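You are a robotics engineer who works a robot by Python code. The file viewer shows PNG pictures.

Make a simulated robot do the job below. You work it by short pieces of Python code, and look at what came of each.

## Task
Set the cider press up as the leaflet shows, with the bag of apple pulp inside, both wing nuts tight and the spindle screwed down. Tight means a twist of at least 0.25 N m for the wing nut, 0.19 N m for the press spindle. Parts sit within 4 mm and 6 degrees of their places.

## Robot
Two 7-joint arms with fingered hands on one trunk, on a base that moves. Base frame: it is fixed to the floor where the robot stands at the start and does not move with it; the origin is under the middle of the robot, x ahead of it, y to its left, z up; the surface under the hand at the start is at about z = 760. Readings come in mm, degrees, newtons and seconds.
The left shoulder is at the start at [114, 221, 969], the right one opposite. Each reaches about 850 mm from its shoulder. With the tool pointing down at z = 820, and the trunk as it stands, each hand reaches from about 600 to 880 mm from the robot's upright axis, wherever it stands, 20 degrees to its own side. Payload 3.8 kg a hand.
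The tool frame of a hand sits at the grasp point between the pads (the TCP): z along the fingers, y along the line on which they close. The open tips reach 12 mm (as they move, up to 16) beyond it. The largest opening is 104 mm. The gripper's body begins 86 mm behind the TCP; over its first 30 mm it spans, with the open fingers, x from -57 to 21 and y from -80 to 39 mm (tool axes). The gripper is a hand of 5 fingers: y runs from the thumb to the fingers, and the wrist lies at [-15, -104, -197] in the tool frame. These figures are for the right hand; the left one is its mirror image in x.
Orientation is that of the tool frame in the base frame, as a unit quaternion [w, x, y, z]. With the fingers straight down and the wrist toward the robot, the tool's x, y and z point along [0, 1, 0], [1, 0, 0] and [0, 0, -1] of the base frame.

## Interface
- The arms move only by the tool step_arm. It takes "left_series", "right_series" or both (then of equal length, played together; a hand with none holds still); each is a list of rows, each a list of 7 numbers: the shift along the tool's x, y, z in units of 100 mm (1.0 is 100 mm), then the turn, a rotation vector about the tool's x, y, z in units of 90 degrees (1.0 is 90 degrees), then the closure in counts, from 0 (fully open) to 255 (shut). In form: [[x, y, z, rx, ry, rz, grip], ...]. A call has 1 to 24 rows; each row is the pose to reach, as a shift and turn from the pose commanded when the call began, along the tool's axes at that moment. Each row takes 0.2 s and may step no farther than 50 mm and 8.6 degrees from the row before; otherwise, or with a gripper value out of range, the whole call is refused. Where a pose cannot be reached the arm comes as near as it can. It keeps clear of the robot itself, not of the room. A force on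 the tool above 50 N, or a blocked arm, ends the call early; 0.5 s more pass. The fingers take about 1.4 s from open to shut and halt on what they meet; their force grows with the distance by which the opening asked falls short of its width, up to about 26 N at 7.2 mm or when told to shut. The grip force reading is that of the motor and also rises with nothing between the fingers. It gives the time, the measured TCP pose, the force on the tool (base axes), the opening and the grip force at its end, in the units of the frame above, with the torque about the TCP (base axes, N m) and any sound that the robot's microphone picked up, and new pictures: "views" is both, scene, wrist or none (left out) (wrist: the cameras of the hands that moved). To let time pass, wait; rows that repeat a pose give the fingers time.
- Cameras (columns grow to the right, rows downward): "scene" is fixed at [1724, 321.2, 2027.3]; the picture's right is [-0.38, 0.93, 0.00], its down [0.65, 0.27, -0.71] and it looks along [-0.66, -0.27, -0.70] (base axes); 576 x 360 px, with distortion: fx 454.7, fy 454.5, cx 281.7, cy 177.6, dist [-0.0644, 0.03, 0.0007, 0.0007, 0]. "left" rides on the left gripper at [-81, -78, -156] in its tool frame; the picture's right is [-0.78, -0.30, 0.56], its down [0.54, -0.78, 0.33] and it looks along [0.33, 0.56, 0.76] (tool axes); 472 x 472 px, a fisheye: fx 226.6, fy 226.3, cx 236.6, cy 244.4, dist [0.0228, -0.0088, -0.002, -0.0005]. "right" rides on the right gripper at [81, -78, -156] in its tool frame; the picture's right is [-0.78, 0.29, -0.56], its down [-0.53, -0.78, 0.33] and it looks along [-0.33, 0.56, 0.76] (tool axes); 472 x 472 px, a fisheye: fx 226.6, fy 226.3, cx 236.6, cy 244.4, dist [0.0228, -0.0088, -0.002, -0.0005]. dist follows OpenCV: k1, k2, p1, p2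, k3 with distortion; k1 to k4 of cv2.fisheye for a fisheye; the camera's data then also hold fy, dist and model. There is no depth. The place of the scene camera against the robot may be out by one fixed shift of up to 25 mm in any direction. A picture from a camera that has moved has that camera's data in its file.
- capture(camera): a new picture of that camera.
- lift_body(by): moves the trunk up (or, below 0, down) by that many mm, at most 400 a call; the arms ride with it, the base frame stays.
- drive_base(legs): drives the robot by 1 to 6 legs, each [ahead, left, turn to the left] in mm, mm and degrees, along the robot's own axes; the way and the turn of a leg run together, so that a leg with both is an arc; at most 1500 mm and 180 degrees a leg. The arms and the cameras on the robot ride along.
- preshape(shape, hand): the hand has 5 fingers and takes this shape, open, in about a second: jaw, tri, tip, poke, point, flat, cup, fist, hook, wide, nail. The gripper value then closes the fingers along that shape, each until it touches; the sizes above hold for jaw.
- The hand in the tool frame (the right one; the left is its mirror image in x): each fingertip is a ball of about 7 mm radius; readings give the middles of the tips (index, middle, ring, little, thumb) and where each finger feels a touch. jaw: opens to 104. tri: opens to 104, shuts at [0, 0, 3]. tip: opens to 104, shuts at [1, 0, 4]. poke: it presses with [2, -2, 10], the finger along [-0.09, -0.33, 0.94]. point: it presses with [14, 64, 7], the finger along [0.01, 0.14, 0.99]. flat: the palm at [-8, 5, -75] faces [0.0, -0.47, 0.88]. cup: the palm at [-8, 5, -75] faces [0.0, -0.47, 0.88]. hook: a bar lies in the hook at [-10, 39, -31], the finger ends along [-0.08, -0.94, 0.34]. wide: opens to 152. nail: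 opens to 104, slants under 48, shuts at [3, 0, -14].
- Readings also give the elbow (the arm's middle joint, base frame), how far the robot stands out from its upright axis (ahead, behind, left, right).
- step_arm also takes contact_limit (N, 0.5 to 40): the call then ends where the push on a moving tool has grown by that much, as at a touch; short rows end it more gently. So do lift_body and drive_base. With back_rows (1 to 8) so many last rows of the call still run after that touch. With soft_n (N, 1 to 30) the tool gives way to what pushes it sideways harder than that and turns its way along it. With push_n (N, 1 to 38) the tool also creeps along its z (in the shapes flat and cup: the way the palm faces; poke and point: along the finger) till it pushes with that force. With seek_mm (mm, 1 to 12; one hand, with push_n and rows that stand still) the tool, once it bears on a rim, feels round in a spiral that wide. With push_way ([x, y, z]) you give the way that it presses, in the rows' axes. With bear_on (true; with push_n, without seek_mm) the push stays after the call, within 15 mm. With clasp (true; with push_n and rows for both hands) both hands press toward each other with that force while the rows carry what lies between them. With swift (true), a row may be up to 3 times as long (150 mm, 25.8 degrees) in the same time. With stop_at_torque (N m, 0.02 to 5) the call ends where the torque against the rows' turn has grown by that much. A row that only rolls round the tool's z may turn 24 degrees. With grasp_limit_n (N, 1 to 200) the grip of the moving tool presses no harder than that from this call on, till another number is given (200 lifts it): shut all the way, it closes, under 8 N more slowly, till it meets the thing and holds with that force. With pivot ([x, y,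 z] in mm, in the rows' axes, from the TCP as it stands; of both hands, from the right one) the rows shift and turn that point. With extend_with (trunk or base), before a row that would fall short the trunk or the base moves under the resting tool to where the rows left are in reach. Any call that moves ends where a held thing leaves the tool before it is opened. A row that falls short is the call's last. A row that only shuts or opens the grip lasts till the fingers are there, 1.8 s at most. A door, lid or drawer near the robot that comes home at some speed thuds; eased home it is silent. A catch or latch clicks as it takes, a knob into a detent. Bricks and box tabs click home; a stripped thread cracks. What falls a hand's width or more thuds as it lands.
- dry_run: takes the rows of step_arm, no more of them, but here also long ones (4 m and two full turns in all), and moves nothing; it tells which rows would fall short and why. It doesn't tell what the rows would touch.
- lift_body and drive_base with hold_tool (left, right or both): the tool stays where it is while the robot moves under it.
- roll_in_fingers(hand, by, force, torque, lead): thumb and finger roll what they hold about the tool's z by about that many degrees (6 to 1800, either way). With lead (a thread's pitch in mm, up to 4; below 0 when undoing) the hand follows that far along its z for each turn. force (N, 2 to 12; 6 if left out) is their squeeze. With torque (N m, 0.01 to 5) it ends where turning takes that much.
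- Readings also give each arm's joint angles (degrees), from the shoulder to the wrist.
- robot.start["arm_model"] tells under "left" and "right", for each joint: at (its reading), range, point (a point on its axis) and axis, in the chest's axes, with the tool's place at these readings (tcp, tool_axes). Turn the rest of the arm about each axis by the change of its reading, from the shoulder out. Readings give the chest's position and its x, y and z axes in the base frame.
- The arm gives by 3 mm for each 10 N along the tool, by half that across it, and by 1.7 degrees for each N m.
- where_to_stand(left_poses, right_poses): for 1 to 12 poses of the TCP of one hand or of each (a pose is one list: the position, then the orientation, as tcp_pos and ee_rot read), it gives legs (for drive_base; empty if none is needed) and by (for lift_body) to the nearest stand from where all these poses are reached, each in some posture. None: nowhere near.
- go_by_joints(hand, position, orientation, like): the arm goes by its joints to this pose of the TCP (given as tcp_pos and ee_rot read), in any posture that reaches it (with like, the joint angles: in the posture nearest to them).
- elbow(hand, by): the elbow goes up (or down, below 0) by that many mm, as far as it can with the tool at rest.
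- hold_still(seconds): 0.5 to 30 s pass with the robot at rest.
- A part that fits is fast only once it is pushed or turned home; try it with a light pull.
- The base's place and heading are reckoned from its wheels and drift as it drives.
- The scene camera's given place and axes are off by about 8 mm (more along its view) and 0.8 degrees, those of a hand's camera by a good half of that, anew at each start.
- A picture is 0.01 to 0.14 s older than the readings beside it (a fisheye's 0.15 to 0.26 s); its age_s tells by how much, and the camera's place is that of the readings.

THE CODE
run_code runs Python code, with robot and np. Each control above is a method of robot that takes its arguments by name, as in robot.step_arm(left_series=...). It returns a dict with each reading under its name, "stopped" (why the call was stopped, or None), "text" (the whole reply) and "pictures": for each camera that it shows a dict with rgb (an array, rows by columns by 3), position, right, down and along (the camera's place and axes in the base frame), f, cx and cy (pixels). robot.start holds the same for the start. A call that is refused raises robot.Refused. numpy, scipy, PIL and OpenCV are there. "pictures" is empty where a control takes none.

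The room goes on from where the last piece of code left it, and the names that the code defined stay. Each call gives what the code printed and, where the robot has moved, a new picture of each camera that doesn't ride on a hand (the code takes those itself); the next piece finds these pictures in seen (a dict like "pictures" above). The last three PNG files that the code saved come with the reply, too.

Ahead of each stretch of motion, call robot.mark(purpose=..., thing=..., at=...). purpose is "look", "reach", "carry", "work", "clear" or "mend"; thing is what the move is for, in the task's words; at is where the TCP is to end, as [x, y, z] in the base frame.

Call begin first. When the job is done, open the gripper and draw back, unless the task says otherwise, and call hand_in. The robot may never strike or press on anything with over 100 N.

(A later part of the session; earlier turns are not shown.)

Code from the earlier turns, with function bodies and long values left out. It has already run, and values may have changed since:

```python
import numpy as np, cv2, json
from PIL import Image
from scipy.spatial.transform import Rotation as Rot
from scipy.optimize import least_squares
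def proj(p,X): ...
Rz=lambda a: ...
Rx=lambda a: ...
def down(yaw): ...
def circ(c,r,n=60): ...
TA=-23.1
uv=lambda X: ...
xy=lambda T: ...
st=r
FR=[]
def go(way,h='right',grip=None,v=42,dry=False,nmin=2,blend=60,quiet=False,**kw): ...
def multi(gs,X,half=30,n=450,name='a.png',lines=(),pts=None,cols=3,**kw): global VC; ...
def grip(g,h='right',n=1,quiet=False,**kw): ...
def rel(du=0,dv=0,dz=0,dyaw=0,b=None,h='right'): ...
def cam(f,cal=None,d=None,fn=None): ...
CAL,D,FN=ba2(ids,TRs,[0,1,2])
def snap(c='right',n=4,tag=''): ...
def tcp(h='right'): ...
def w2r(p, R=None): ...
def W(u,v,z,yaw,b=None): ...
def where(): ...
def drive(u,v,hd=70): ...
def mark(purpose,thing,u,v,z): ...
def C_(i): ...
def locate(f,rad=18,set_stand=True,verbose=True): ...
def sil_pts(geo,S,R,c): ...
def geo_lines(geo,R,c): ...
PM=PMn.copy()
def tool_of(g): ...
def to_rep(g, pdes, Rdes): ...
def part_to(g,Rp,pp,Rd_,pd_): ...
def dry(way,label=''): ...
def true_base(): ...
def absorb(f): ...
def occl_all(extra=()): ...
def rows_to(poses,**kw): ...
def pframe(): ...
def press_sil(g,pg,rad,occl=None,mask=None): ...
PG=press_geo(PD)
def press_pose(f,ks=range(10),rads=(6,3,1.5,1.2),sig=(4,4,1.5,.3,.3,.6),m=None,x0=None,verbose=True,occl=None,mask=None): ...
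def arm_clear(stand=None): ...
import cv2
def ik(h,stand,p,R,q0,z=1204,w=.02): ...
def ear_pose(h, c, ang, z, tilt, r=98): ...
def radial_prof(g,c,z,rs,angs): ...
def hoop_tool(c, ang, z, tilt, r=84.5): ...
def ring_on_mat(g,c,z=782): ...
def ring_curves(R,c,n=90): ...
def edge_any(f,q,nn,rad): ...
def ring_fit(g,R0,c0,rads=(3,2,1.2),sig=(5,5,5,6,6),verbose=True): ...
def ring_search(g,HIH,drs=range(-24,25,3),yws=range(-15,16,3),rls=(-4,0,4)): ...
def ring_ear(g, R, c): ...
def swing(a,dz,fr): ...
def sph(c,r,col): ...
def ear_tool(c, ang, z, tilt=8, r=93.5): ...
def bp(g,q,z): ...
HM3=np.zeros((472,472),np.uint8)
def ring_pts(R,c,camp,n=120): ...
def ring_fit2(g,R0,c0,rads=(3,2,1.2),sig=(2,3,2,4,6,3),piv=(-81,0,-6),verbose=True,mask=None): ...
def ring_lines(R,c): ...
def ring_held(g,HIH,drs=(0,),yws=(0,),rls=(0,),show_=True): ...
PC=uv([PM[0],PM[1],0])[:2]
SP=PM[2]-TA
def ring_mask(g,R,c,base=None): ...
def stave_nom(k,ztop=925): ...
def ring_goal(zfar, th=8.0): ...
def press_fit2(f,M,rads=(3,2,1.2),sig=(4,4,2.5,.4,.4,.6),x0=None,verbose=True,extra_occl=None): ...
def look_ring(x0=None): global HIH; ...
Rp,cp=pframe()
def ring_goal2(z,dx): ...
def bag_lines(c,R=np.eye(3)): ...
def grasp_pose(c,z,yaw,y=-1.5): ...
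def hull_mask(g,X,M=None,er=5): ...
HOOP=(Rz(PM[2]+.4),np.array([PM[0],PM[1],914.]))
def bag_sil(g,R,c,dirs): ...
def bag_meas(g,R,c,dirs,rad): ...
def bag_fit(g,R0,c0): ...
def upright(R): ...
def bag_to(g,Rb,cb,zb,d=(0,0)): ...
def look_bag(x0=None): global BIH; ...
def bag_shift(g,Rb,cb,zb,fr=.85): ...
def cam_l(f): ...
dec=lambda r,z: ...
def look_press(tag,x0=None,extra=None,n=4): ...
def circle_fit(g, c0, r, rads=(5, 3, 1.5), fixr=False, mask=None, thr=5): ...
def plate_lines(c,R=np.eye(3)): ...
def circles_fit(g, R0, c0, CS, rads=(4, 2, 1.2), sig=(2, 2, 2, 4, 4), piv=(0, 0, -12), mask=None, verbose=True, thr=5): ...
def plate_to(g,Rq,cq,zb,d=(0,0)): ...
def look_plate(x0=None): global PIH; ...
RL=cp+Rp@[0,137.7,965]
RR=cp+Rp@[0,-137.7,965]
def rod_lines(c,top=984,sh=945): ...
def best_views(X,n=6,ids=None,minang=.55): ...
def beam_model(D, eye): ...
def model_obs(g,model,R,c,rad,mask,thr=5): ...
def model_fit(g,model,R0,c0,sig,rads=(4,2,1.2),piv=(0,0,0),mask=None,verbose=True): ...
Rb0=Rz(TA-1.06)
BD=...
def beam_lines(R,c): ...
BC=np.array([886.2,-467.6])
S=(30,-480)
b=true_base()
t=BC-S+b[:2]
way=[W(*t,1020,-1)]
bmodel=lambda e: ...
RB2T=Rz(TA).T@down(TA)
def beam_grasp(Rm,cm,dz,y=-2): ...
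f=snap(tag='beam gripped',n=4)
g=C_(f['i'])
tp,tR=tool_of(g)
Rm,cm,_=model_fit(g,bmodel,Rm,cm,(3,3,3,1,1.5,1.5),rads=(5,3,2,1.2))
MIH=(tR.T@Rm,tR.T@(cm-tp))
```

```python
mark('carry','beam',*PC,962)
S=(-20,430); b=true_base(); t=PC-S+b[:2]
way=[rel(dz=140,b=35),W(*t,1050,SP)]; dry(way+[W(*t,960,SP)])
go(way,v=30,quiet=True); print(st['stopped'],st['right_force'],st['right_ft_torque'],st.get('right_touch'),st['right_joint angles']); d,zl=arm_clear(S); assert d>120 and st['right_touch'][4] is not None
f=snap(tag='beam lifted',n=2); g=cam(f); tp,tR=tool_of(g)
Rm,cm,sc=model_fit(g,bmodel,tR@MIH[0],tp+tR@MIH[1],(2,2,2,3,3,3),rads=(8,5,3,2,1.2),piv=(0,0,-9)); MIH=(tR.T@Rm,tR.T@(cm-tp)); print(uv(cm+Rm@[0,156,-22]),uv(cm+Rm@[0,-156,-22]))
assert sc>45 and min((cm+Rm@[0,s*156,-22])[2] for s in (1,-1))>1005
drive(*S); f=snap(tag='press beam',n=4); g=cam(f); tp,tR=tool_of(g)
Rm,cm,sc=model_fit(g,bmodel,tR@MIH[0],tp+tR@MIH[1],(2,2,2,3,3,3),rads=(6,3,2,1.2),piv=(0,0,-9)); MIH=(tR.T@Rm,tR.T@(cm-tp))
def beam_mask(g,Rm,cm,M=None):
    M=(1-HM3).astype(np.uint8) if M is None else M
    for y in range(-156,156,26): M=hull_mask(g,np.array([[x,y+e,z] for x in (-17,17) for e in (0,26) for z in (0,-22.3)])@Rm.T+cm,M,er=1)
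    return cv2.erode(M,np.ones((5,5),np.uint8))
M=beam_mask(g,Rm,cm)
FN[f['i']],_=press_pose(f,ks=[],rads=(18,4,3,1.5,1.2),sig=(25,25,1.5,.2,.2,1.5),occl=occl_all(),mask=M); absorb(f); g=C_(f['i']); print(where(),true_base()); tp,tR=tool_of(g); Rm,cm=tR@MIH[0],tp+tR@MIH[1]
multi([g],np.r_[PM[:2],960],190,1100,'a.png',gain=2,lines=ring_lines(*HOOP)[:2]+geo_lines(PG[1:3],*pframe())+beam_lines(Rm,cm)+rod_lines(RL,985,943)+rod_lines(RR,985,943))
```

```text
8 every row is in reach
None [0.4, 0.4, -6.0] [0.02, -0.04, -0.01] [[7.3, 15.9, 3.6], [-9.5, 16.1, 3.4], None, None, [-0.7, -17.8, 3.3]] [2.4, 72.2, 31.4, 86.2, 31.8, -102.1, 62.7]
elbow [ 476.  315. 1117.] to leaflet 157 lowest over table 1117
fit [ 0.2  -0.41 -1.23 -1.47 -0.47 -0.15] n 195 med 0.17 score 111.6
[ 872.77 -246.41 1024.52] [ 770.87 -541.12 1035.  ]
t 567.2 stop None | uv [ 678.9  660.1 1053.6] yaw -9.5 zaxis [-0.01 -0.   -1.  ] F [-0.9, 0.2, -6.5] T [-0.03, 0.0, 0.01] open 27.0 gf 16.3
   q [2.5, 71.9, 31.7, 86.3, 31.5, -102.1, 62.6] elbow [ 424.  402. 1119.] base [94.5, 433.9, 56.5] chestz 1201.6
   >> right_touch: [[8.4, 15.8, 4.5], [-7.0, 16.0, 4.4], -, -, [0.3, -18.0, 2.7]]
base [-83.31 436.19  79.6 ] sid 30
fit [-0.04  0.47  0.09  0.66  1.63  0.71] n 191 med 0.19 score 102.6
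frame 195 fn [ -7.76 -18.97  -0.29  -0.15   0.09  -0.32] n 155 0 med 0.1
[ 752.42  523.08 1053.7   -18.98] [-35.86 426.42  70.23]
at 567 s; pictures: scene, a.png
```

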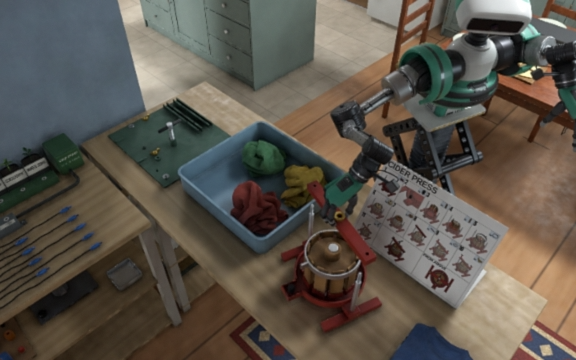

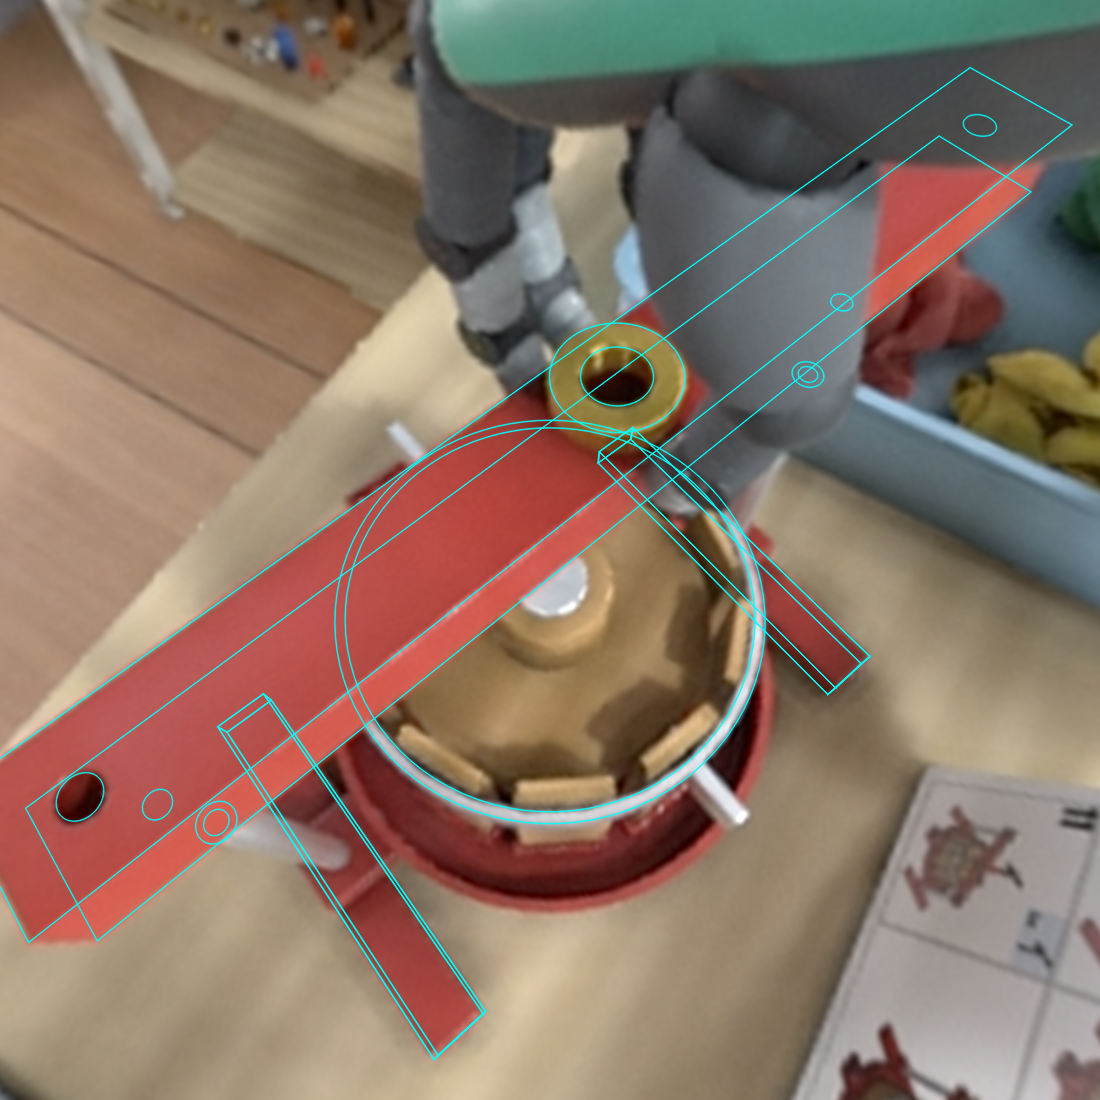

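```python
RTOP=986.5
def beam_to(g,Rm,cm,zb,d=(0,0),yaw=0,pitch=0):
    return part_to(g,Rm,cm+Rm@[0,0,-22.25],Rp@Rz(yaw)@Rx(pitch),cp+Rp@[d[0],d[1],zb])
go([beam_to(g,Rm,cm,1012)+(8,),beam_to(g,Rm,cm,RTOP+6)],v=14,quiet=True); print(st['stopped'],st['right_force'])
def rods_model(eye):
    L=[];Tn=[];W_=[]
    for s in (1,-1):
        c=np.array([0,s*137.7,0]); v=eye-c; v[2]=0; D=np.linalg.norm(v); v/=D; n=np.array([-v[1],v[0],0])
        for r,zs,w in ((7,np.arange(815,939,2.5),1),(4.05,np.arange(950,983,2),1)):
            for e in (1,-1):
                p=c+e*n*r*np.sqrt(1-(r/D)**2)+v*r*r/D; L.append(p+np.c_[0*zs,0*zs,zs]); Tn.append(np.tile([0,0,1.],(len(zs),1))); W_.append(np.full(len(zs),w))
    return np.vstack(L),np.vstack(Tn),np.concatenate(W_)
HOFF=np.array([-.1,.55,914.8])
def hoop_model(eye):
    L,Tn=ring_pts(np.eye(3),HOFF,eye); m=L[:,2]==0; m&=np.hypot(L[:,0],L[:,1])>83; m&=np.hypot(L[:,0],L[:,1])<86
    return L[m]+HOFF,Tn[m],np.full(m.sum(),.6)
def press_fit3(f,M,rads=(4,2.5,1.5,1.2),sig=(4,4,2.5,.4,.4,.6),x0=None,verbose=True,wr=1.):
    x=np.zeros(6) if x0 is None else x0.copy(); sig=np.array(sig,float); R,c=pframe(); oc=occl_all()
    for rad in rads:
        g=cam(f,fn=x); S_,qs,ns=press_sil(g,PG,rad,oc,M); XX=[sil_pts(PG,S_,R,c)];QQ=[qs];NN=[ns];WW=[np.full(len(qs),.6)]
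        for mdl,k_ in ((rods_model,wr),(hoop_model,1)):
            eye,ok,q,nn,w=model_obs(g,mdl,R,c,min(rad,2.5),1-M,thr=6); XX.append(mdl(eye)[0][ok]@R.T+c); QQ.append(q); NN.append(nn); WW.append(w*k_)
        ns_=[len(a) for a in XX]; XX,QQ,NN,WW=np.vstack(XX),np.vstack(QQ),np.vstack(NN),np.concatenate(WW)
        def fun(x):
            r=((proj(cam(f,fn=x),XX)-QQ)*NN).sum(1)/max(.4,rad/4); return np.r_[np.sign(r)*np.sqrt(2*np.log1p(r*r/2))*WW,x/sig]
        sol=least_squares(fun,x,x_scale=np.minimum(sig,1)); x=sol.x
    if verbose: print('frame',f['i'],'fn',x,'n',ns_,'med',round(float(np.median(np.abs(sol.fun[:-6]/WW))*.4),2))
    return x
def rod_sil_lines(g):
    eye=Rp.T@(g['position']-cp); L=rods_model(eye)[0]@Rp.T+cp; out=[]; i=0
    for s in (1,-1):
        for n in (50,17):
            for e in (1,-1): out.append(L[i:i+n]); i+=n
    return out
def look_beam(x0=None,n=6):
    global MIH
    f=snap(tag='beam over',n=n); g=cam(f); tp,tR=tool_of(g)
    Rm,cm,sc=model_fit(g,bmodel,tR@MIH[0],tp+tR@MIH[1],(2,2,2,3,3,3),rads=(5,3,2,1.2),piv=(0,0,-9),mask=HM4); MIH=(tR.T@Rm,tR.T@(cm-tp))
    FN[f['i']]=press_fit3(f,beam_mask(g,Rm,cm,(1-HM4).astype(np.uint8)),x0=x0); g=C_(f['i']); tp,tR=tool_of(g); Rm,cm=tR@MIH[0],tp+tR@MIH[1]
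    eL=Rp.T@(cm+Rm@[0,137.7,-22.25]-cp)-[0,137.7,RTOP]; eR=Rp.T@(cm+Rm@[0,-137.7,-22.25]-cp)-[0,-137.7,RTOP]
    print('left hole - rod top',eL,'right',eR,'turn',Rot.from_matrix(Rp.T@Rm).as_rotvec(degrees=True))
    multi([g,g],np.array([cp+Rp@[0,137.7,960],cp+Rp@[0,-137.7,960]]),60,700,'a.png',gain=1.8,lines=beam_lines(Rm,cm)+rod_sil_lines(g)); return g,Rm,cm,eL,eR
HM4=HM3.copy()
g,Rm,cm,eL,eR=look_beam()
im=np.clip(FR[g['i']]['f32']*1.8,0,255).astype(np.uint8); im=cv2.resize(im,None,fx=2.2,fy=2.2,interpolation=cv2.INTER_CUBIC); cs,_=cv2.findContours(cv2.resize(HM4,None,fx=2.2,fy=2.2,interpolation=cv2.INTER_NEAREST),cv2.RETR_LIST,cv2.CHAIN_APPROX_SIMPLE); cv2.drawContours(im,cs,-1,(0,255,255),1); Image.fromarray(im).save('b.png')
```

```text
None [-0.1, -0.3, -5.3]
fit [ 0.2   0.21 -0.44  1.63  0.04  0.02] n 196 med 0.19 score 103.7
frame 196 fn [-3.02  0.67  1.82 -0.3  -0.41  0.55] n [167, 113, 52] med 0.2
left hole - rod top [-3.36  0.47 11.1 ] right [-0.33  0.61  3.01] turn [ 1.69 -0.55  0.62]
at 569 s; pictures: scene, a.png, b.png
```

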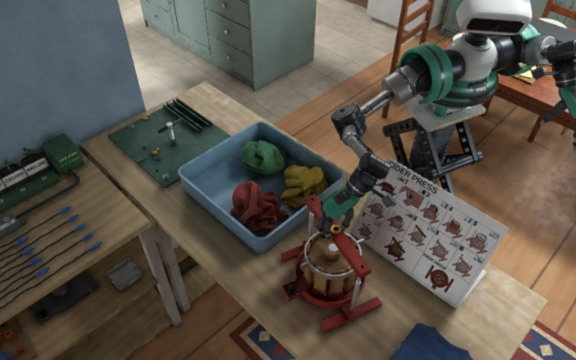

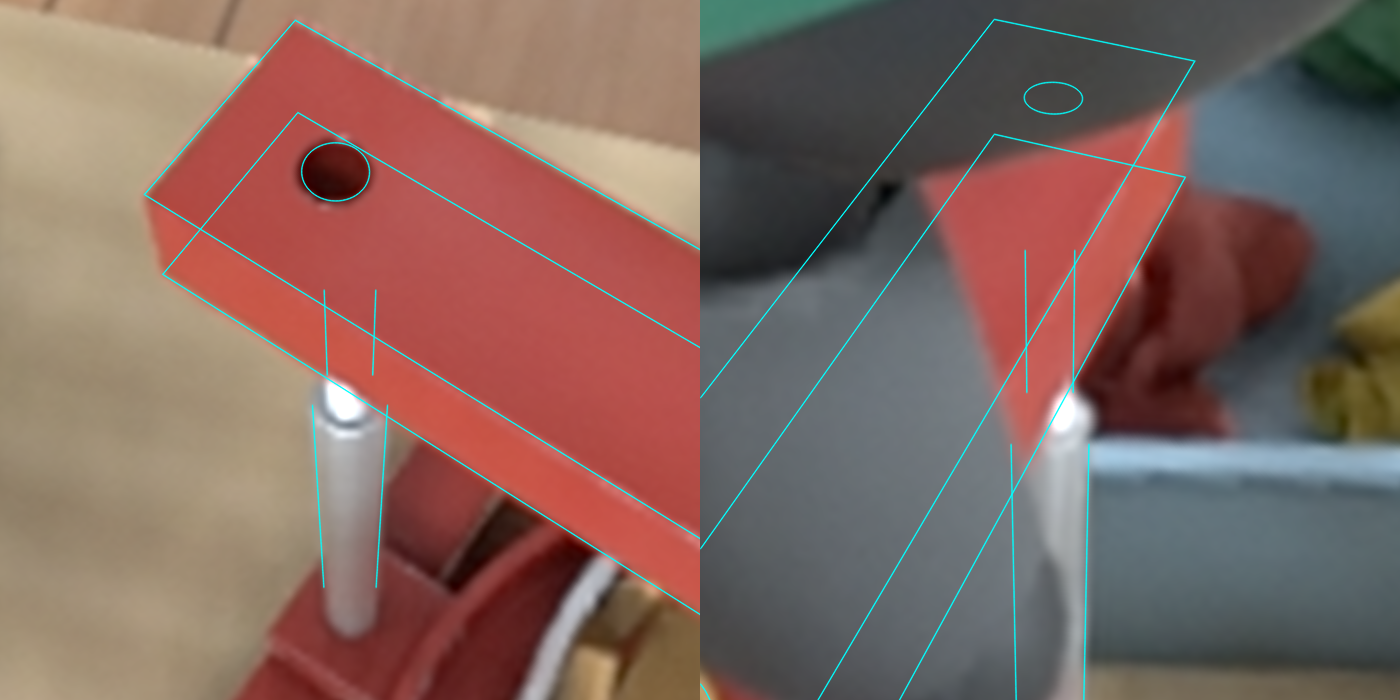

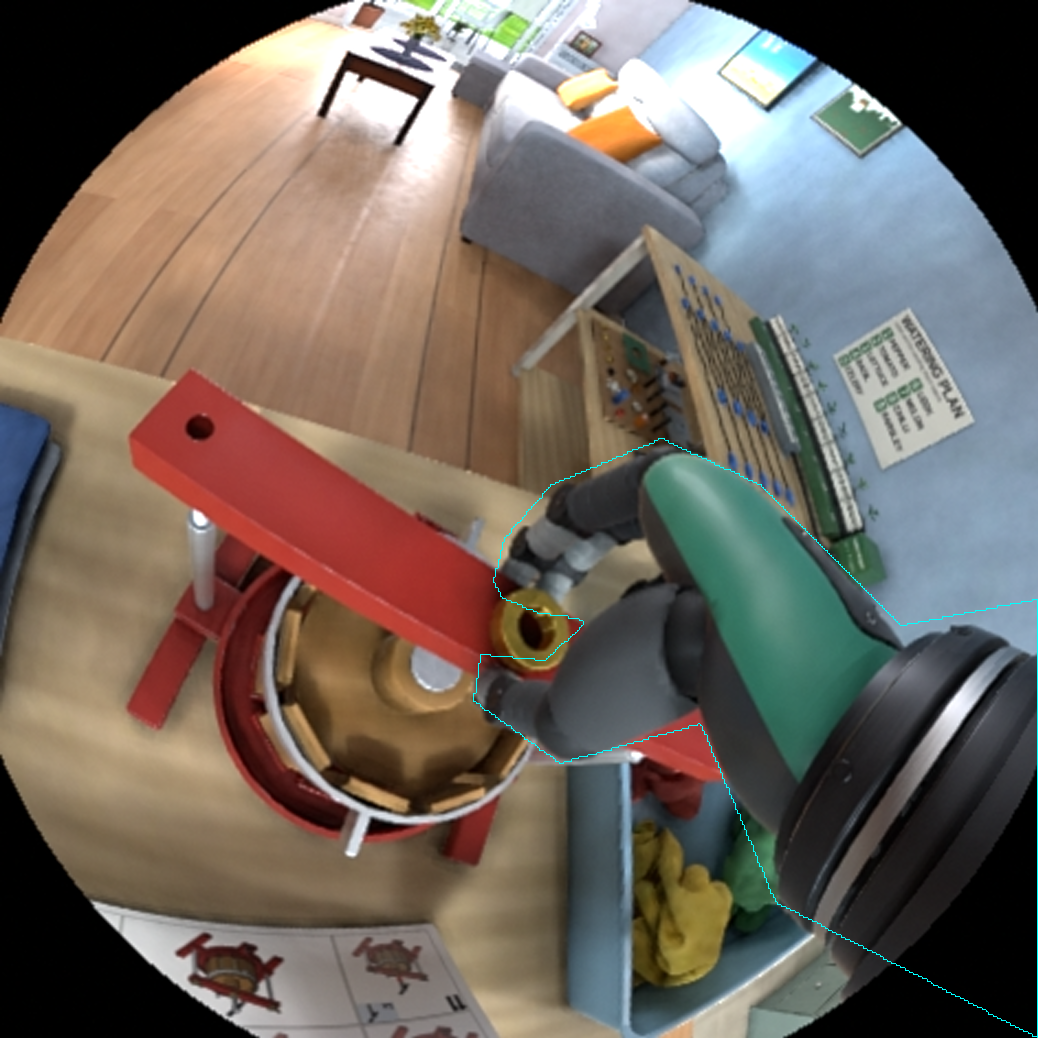

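```python
RODP=np.array([0,137.7,0,-137.7,6.6,4.05])
def rods_model(eye,P_=None):
    P_=RODP if P_ is None else P_; L=[];Tn=[];W_=[]
    for s in (0,2):
        c=np.array([P_[s],P_[s+1],0]); v=eye-c; v[2]=0; D=np.linalg.norm(v); v/=D; n=np.array([-v[1],v[0],0])
        for r,zs,w in ((P_[4],np.arange(815,939,2.5),1),(P_[5],np.arange(950,983,2),1)):
            for e in (1,-1):
                p=c+e*n*r*np.sqrt(1-(r/D)**2)+v*r*r/D; L.append(p+np.c_[0*zs,0*zs,zs]); Tn.append(np.tile([0,0,1.],(len(zs),1))); W_.append(np.full(len(zs),w))
    return np.vstack(L),np.vstack(Tn),np.concatenate(W_)
ids=(190,180,174,178,165,144,141,131,127,123,119,114)
HMg=cv2.dilate(HM3,np.ones((9,9),np.uint8)); cv2.fillPoly(HMg,[np.array([(200,330),(225,290),(260,300),(260,350),(210,350)])],1)
yy,xx=np.mgrid[:472,:472]; HMg[np.hypot(xx-236.6,yy-244.4)>226]=1; Mg=(1-HMg).astype(np.uint8); oc=occl_all(); FNb={i:FN[i].copy() for i in ids}
for rad in (2,1.3):
    O={}
    for i in ids:
        gg=cam(FR[i],fn=FNb[i]); S_,qs,ns=press_sil(gg,PG,rad,oc,Mg); o=dict(X=sil_pts(PG,S_,Rp,cp),q=qs,n=ns); eye,ok,q,nn,w=model_obs(gg,rods_model,Rp,cp,rad,HMg,thr=8)
        Xr=rods_model(eye)[0]@Rp.T+cp; keep=~oc(gg,Xr[ok]); idx=np.where(ok)[0][keep]; o['rod']=(eye,idx,q[keep],nn[keep],w[keep]); O[i]=o
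    def fun(x):
        P_=RODP+x[:6]; r=[x[:6]/1.5]
        for j,i in enumerate(ids):
            y=FNb[i]+x[6+6*j:12+6*j]; gg=cam(FR[i],fn=y); o=O[i]; eye,idx,q,nn,w=o['rod']
            e1=((proj(gg,o['X'])-o['q'])*o['n']).sum(1)/.4; e2=((proj(gg,rods_model(eye,P_)[0][idx]@Rp.T+cp)-q)*nn).sum(1)/.4
            r+=[.6*np.sign(e1)*np.sqrt(2*np.log1p(e1*e1/2)),w*np.sign(e2)*np.sqrt(2*np.log1p(e2*e2/2)),y/np.array([4,4,2.5,.4,.4,.6])]
        return np.concatenate(r)
    x=least_squares(fun,np.zeros(6+6*len(ids)),max_nfev=12).x; RODP=RODP+x[:6]; print(RODP,[len(O[i]['rod'][1]) for i in ids])
    for j,i in enumerate(ids): FNb[i]=FNb[i]+x[6+6*j:12+6*j]
print({i:FNb[i].round(1).tolist() for i in ids})
```

```text
[  -0.16  135.72   -0.82 -135.14    7.      3.55] [238, 111, 224, 170, 92, 92, 96, 195, 104, 257, 122, 240]
[  -0.24  135.64   -0.98 -134.48    7.      3.58] [220, 113, 210, 169, 88, 93, 97, 172, 111, 247, 120, 238]
{190: [0.3, -4.2, 1.1, 0.2, 0.1, 0.2], 180: [-0.3, -1.6, 1.5, 0.2, -0.1, -0.0], 174: [-1.9, -1.6, -2.9, 0.1, -0.3, 0.2], 178: [1.4, -0.6, 0.8, -0.3, 0.1, -0.1], 165: [-1.3, -4.6, 0.4, 0.6, -0.1, 0.3], 144: [-0.7, 1.5, -1.5, 0.0, -0.3, 0.0], 141: [1.0, 0.6, -1.3, -0.1, -0.0, -0.0], 131: [-0.3, -1.0, 1.0, -0.1, -0.1, 0.0], 127: [-1.7, -3.2, -0.4, -0.1, -0.0, 0.0], 123: [1.2, 0.6, -0.1, -0.3, 0.3, -0.0], 119: [1.2, 0.9, -1.5, -0.3, 0.4, -0.1], 114: [-1.2, -1.8, 0.0, 0.2, 0.0, -0.1]}
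at 569 s; pictures: none, as the robot has not moved
```

```python
RODP=np.array([0,137.7,0,-137.7,6.8,4.05])
f=FR[196]; FN[196]=press_fit3(f,beam_mask(g,Rm,cm,Mg.copy()),x0=np.zeros(6)); g=C_(196); tp,tR=tool_of(g); Rm,cm=tR@MIH[0],tp+tR@MIH[1]
def hole_err(Rm,cm): return Rp.T@(cm+Rm@[0,137.7,-22.25]-cp)-[0,137.7,RTOP],Rp.T@(cm+Rm@[0,-137.7,-22.25]-cp)-[0,-137.7,RTOP]
print(*hole_err(Rm,cm))
def rod_lines2(s): c=cp+Rp@[0,s*137.7,0]; return [circ(c+[0,0,943],4,24),circ(c+[0,0,943],6.8,24),circ(c+[0,0,792.4],6.8,24),circ(c+[0,0,984],4,24)]
XL=cp+Rp@[0,137.7,943]; XR=cp+Rp@[0,-137.7,943]
multi([g,g,g,C_(190),C_(190),C_(190),C_(174),C_(174),C_(174)],np.array([XL,XR,XL-[0,0,150]]*3),18,400,'a.png',gain=1.5,lines=rod_lines2(1)+rod_lines2(-1))
```

```text
frame 196 fn [-2.64  0.33  1.91 -0.25 -0.33  0.68] n [167, 76, 48] med 0.19
[-3.25  0.56 11.06] [0.4  0.7  2.99]
at 569 s; pictures: a.png
```

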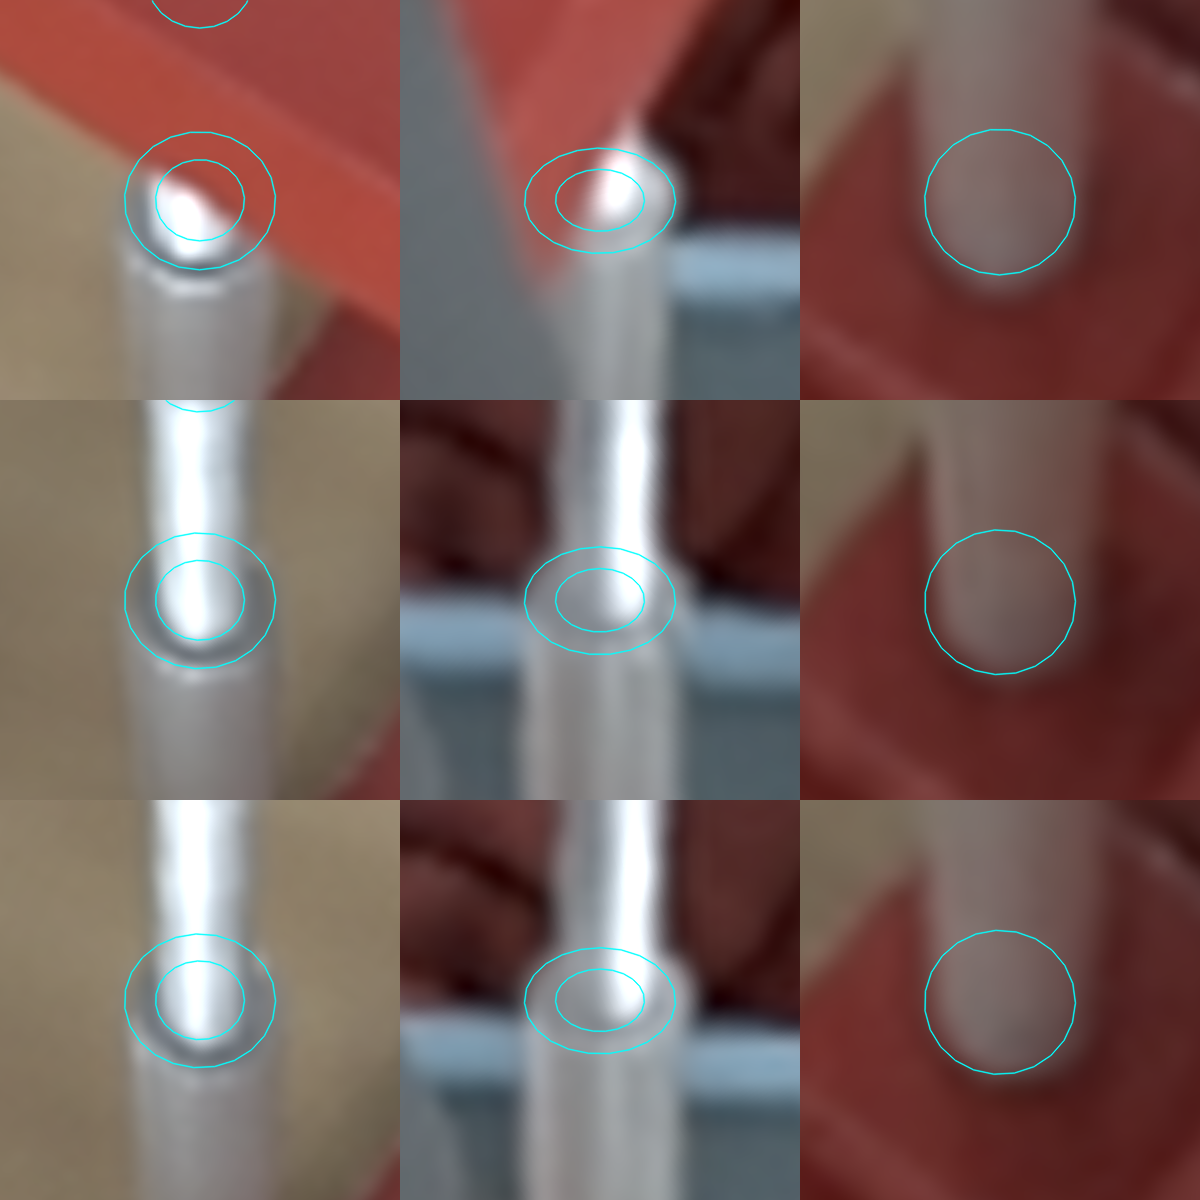

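```python
rows_to([beam_to(g,Rm,cm,RTOP+5,(-.5,-.35),.36,.5),beam_to(g,Rm,cm,RTOP+3.5,(-.5,-.35),.36,-.4)])
def look_beam(x0=None,n=6):
    global MIH
    f=snap(tag='beam over',n=n); g=cam(f); tp,tR=tool_of(g)
    Rm,cm,sc=model_fit(g,bmodel,tR@MIH[0],tp+tR@MIH[1],(2,2,2,3,3,3),rads=(7,4,2,1.2),piv=(0,0,-9),mask=HM4); MIH=(tR.T@Rm,tR.T@(cm-tp))
    FN[f['i']]=press_fit3(f,beam_mask(g,Rm,cm,Mg.copy()),x0=x0,rads=(3,2,1.2)); g=C_(f['i']); tp,tR=tool_of(g); Rm,cm=tR@MIH[0],tp+tR@MIH[1]
    eL,eR=hole_err(Rm,cm); print('left hole - rod top',eL,'right',eR,'turn',Rot.from_matrix(Rp.T@Rm).as_rotvec(degrees=True))
    multi([g,g,g],np.array([XL,XR,XL-[0,0,150]]),18,400,'b.png',gain=1.5,lines=rod_lines2(1)+rod_lines2(-1))
    multi([g,g],np.array([XL+[0,0,30],XR+[0,0,30]]),50,600,'a.png',gain=1.8,lines=beam_lines(Rm,cm)+rod_sil_lines(g)); return g,Rm,cm,eL,eR
g,Rm,cm,eL,eR=look_beam(FN[196])
```

```text
None F [-0.6, 0.5, -5.4] z 1009.7 []
fit [ 0.02  0.08 -0.03 -0.96 -0.03 -0.05] n 193 med 0.18 score 100.4
frame 197 fn [-3.76 -0.01  1.37  0.33 -0.15  0.77] n [163, 75, 52] med 0.19
left hole - rod top [-1.54  0.05  0.23] right [0.6  0.11 5.13] turn [-1.02  0.41  0.44]
at 570 s; pictures: scene, b.png, a.png
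```

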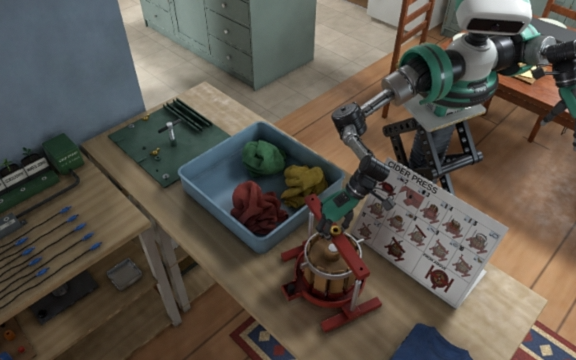

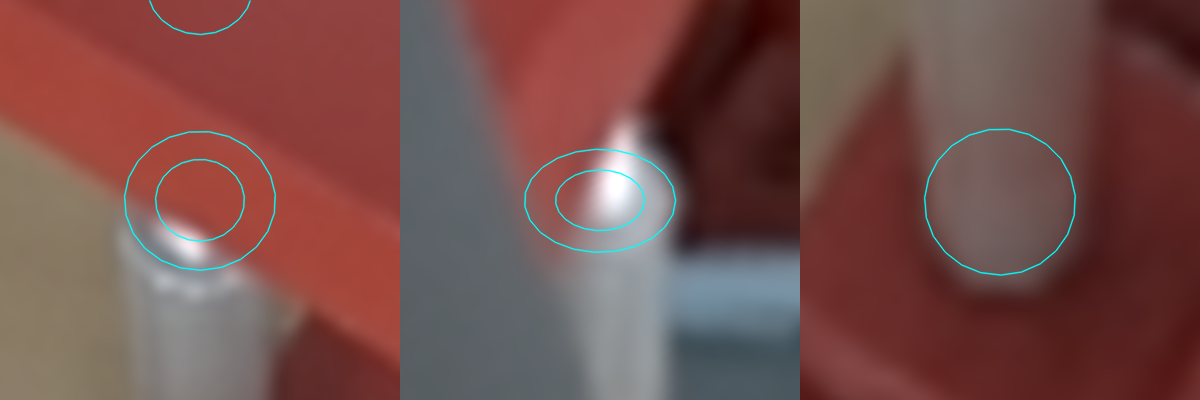

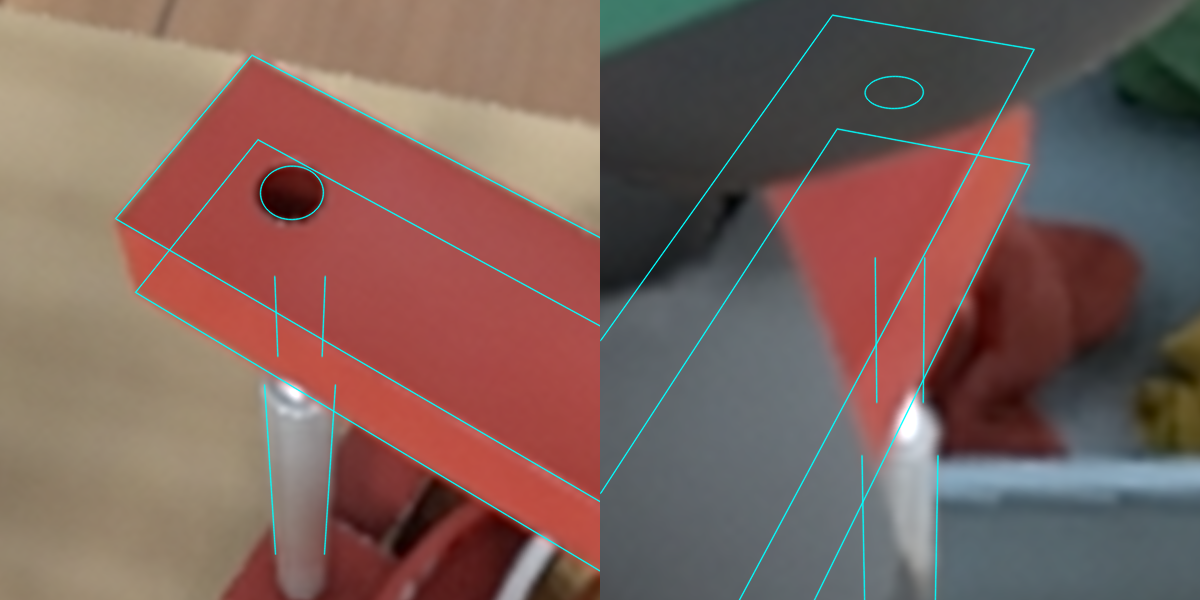

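```python
p,R=tcp(); d=w2r(cp+Rp@[-.1,-.4,0])-w2r(cp)
rows_to([(p+d+[0,0,-z],R) for z in (1.5,3.5,6,9,12,15)],contact_limit=4)
g,Rm,cm,eL,eR=look_beam(FN[g['i']]); print(st['right_ft_torque'],st.get('right_touch'))
```

```text
None F [0.2, 0.1, -5.3] z 994.0 []
fit [-0.08 -0.02  0.02  0.66 -0.22 -0.11] n 194 med 0.2 score 100.8
frame 198 fn [-3.86  0.83 -0.41 -0.24 -0.1   0.47] n [174, 80, 57] med 0.18
left hole - rod top [ -1.57  -0.72 -15.82] right [ -0.71  -0.7  -12.15] turn [-0.76 -0.17  0.18]
[-0.01, -0.01, -0.01] [[8.2, 15.8, 3.7], [-8.1, 15.7, 3.5], None, None, [0.5, -17.4, 2.6]]
at 572 s; pictures: scene, b.png, a.png
```

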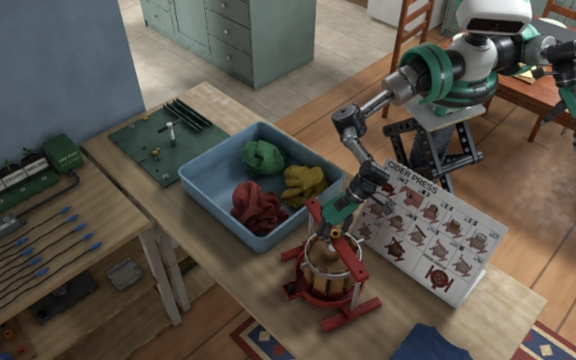

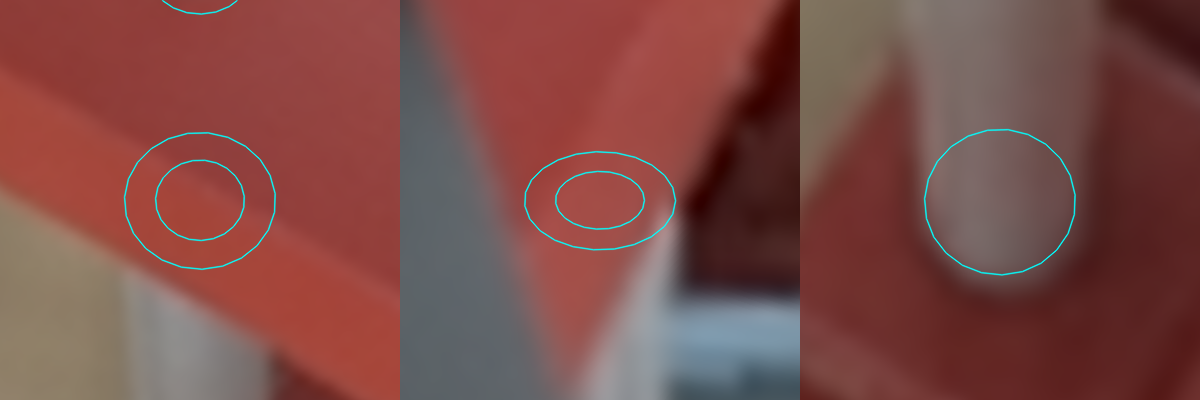

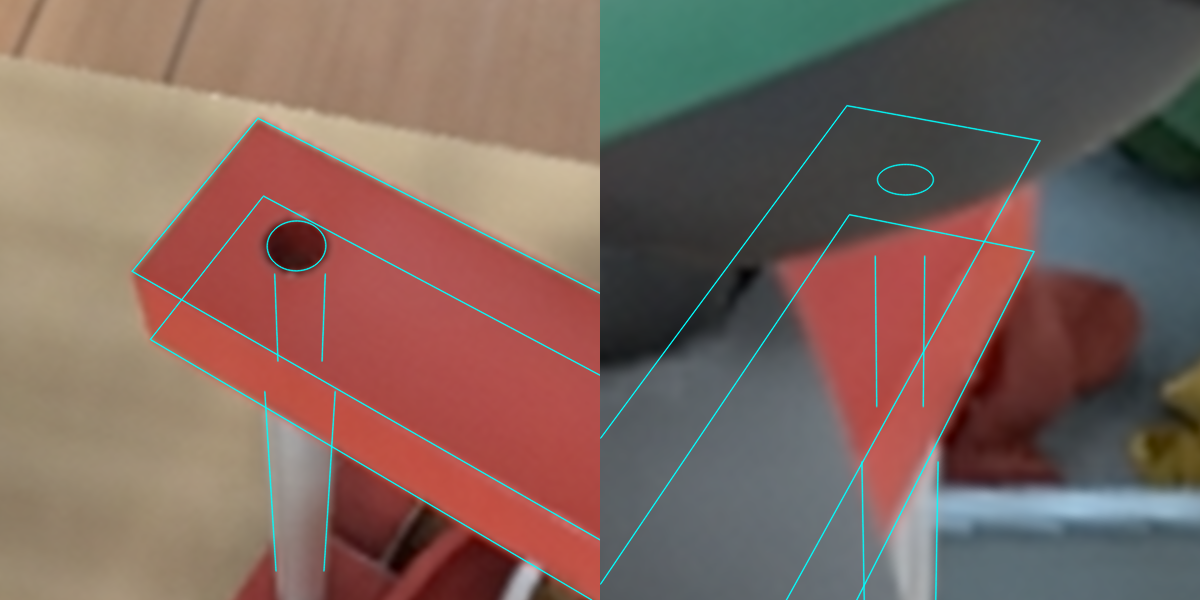

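```python
p,R=tcp(); p2,R2=beam_to(g,Rm,cm,(cm+Rm@[0,0,-22.25])[2],(-1.1,-.7),.18,0)
rows_to([(p+[0,0,-z],R2) for z in (4,11,18,24,28,31,33.5)],contact_limit=6.5)
g,Rm,cm,eL,eR=look_beam(FN[g['i']]); print(st['right_ft_torque'],st.get('right_touch'),uv(cm))
```

```text
None F [1.9, 0.4, 0.9] z 964.1 []
fit [-0.19  0.18  0.8  -0.62  0.1  -0.07] n 193 med 0.25 score 87.8
frame 199 fn [-10.21   4.94   1.14  -1.12  -1.67   0.52] n [174, 42, 54] med 0.28
left hole - rod top [ -4.67  -1.59 -41.05] right [ -4.53  -1.58 -38.27] turn [-0.58 -1.67  0.04]
[-0.01, 0.01, -0.01] [[7.5, 16.2, 4.2], [-8.8, 16.1, 4.7], None, None, [-0.2, -18.3, 3.1]] [763.51 525.72 969.08]
at 574 s; pictures: scene, b.png, a.png
```

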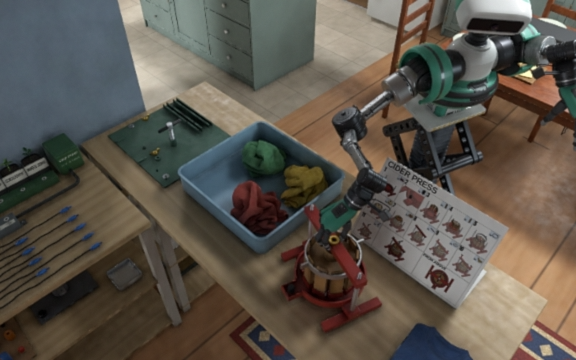

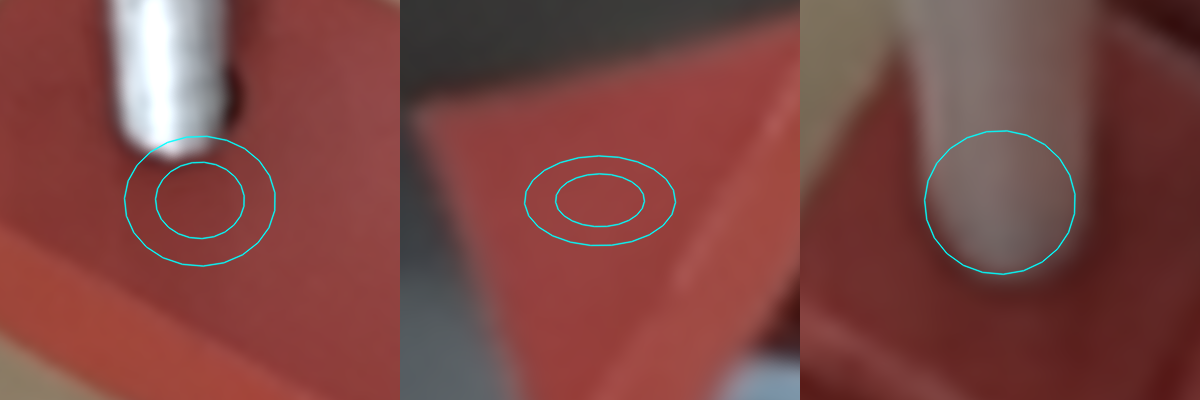

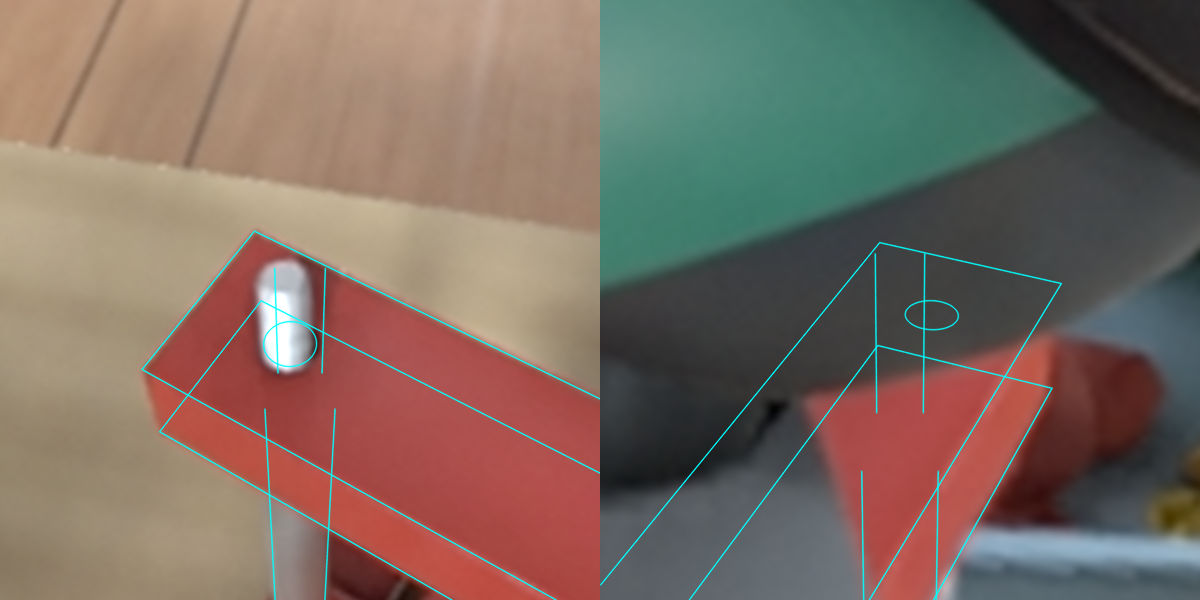

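```python
mark('clear','beam',*PC,1030)
grip(140,quiet=True); w=where()
go([rel(dz=1030-w[2])],v=26,quiet=True); print(st['stopped'],st['right_force'])
f=snap(tag='beam placed',n=6); g=cam(f); BEAM=(Rp.copy(),np.r_[PM[:2],965.3])
FN[f['i']]=press_fit3(f,beam_mask(g,*BEAM,Mg.copy()),x0=FN[198]); g=C_(f['i'])
Rm,cm,sc=model_fit(g,bmodel,*BEAM,(3,3,3,1,1,1),rads=(5,3,2,1.2),mask=HMg); print(Rp.T@(cm-cp),Rot.from_matrix(Rp.T@Rm).as_rotvec(degrees=True))
multi([g],np.r_[PM[:2],950],185,1100,'a.png',gain=1.8,lines=beam_lines(Rm,cm)[2:])
multi([g,g],np.array([XL+[0,0,30],XR+[0,0,30]]),30,500,'b.png',gain=1.6,lines=beam_lines(Rm,cm)[2:4]+[circ(X+[0,0,41],4,24) for X in (XL,XR)])
```

```text
None [-0.2, 0.0, 0.0]
frame 200 fn [-3.55 -0.08 -2.42 -0.2  -0.14  0.48] n [166, 20, 63] med 0.1
fit [ 0.73 -1.09 -0.4  -0.15  0.38  0.31] n 212 med 0.18 score 98.4
[  0.73  -1.09 964.9 ] [-0.15  0.38  0.31]
at 578 s; pictures: scene, a.png, b.png
```

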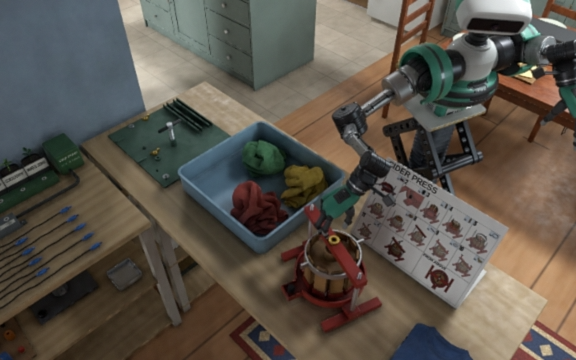

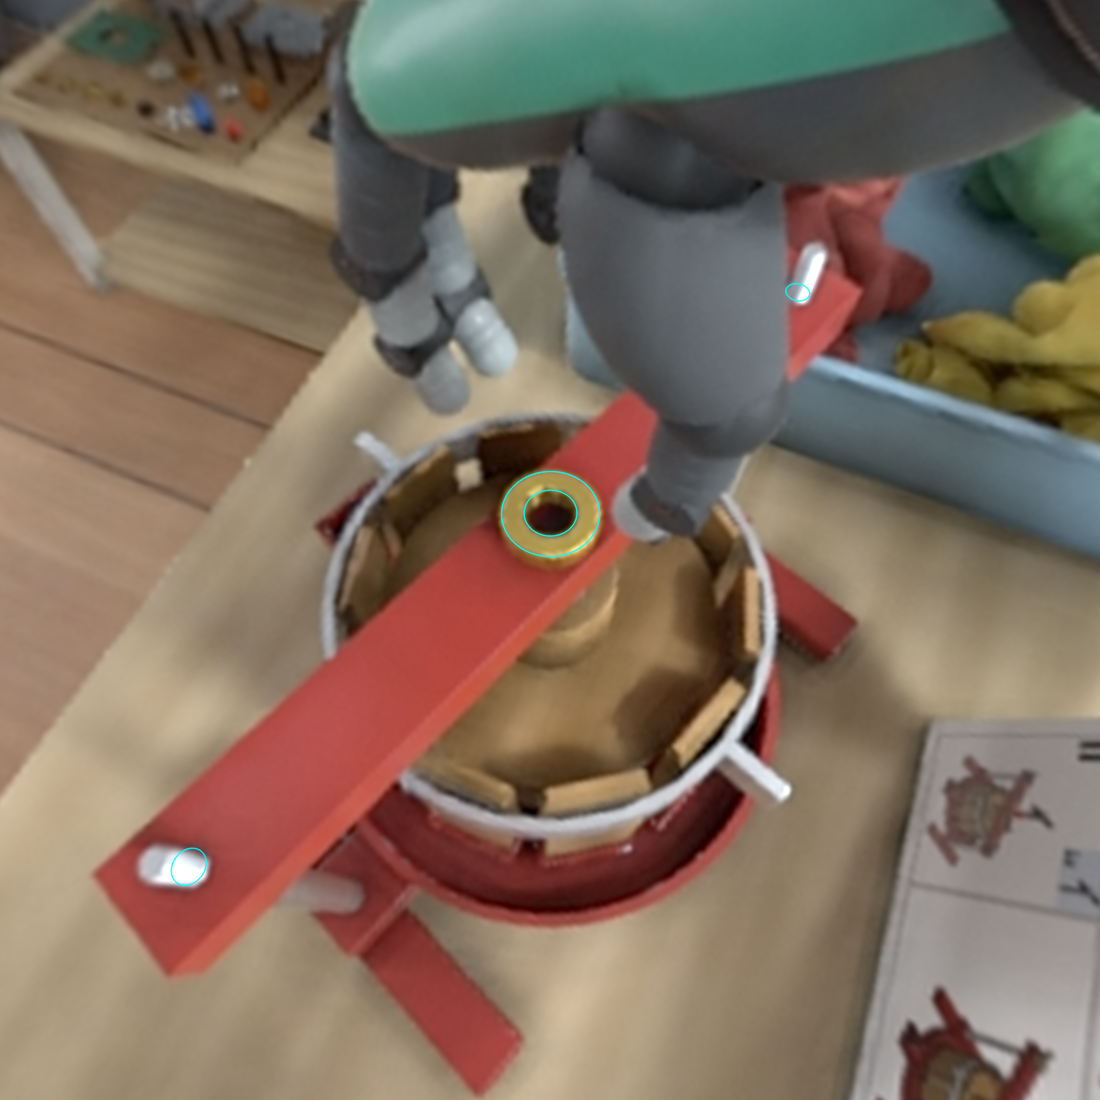

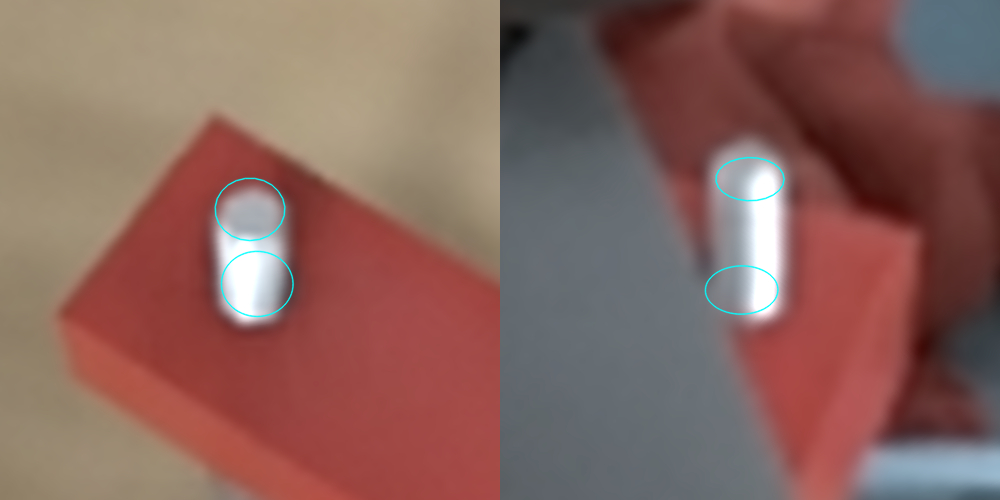

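```python
WA=xy([880,-245,768]); WB=xy([801.7,-602.7,768]); NA=xy([827.3,-369.8,778]); NB=xy([726.7,-598.8,778])
for X in (WA,WB,NA,NB): print(best_views(X,9,minang=.5))
va=[v[1] for v in best_views(WA,6,minang=.5)]; vb=[v[1] for v in best_views(WB,6,minang=.5)]
multi([C_(i) for i in va+vb],np.array([WA]*6+[WB]*6),28,400,'a.png',gain=2,cols=4)
va=[v[1] for v in best_views(NA,6,minang=.5)]; vb=[v[1] for v in best_views(NB,6,minang=.5)]
multi([C_(i) for i in va+vb],np.array([NA]*6+[NB]*6),32,400,'b.png',gain=2,cols=4)
```

```text
[(239, 8, [776.0, -242.0, 984.0]), (241, 193, [811.0, -387.0, 950.0]), (246, 5, [776.0, -242.0, 991.0]), (270, 192, [815.0, -386.0, 989.0]), (309, 153, [629.0, -328.0, 928.0]), (309, 157, [632.0, -329.0, 930.0]), (318, 168, [712.0, -157.0, 1024.0]), (324, 186, [637.0, -160.0, 965.0]), (328, 152, [625.0, -328.0, 957.0])]
[(282, 193, [811.0, -387.0, 950.0]), (310, 192, [815.0, -386.0, 989.0]), (348, 158, [648.0, -337.0, 932.0]), (376, 159, [648.0, -336.0, 984.0]), (429, 121, [528.0, -508.0, 1084.0]), (437, 145, [795.0, -441.0, 1174.0]), (455, 191, [817.0, -393.0, 1171.0]), (463, 104, [475.0, -510.0, 1082.0]), (478, 4, [763.0, -251.0, 1089.0])]
[(173, 193, [811.0, -387.0, 950.0]), (180, 147, [791.0, -424.0, 946.0]), (180, 148, [792.0, -427.0, 945.0]), (211, 146, [795.0, -422.0, 980.0]), (211, 149, [791.0, -425.0, 978.0]), (212, 192, [815.0, -386.0, 989.0]), (239, 158, [648.0, -337.0, 932.0]), (250, 154, [632.0, -330.0, 929.0]), (251, 157, [632.0, -329.0, 930.0])]
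[(248, 148, [792.0, -427.0, 945.0]), (251, 147, [791.0, -424.0, 946.0]), (273, 149, [791.0, -425.0, 978.0]), (277, 146, [795.0, -422.0, 980.0]), (312, 192, [815.0, -386.0, 989.0]), (327, 76, [677.0, -510.0, 1089.0]), (376, 121, [528.0, -508.0, 1084.0]), (405, 104, [475.0, -510.0, 1082.0]), (415, 8, [776.0, -242.0, 984.0])]
at 578 s; pictures: a.png, b.png
```

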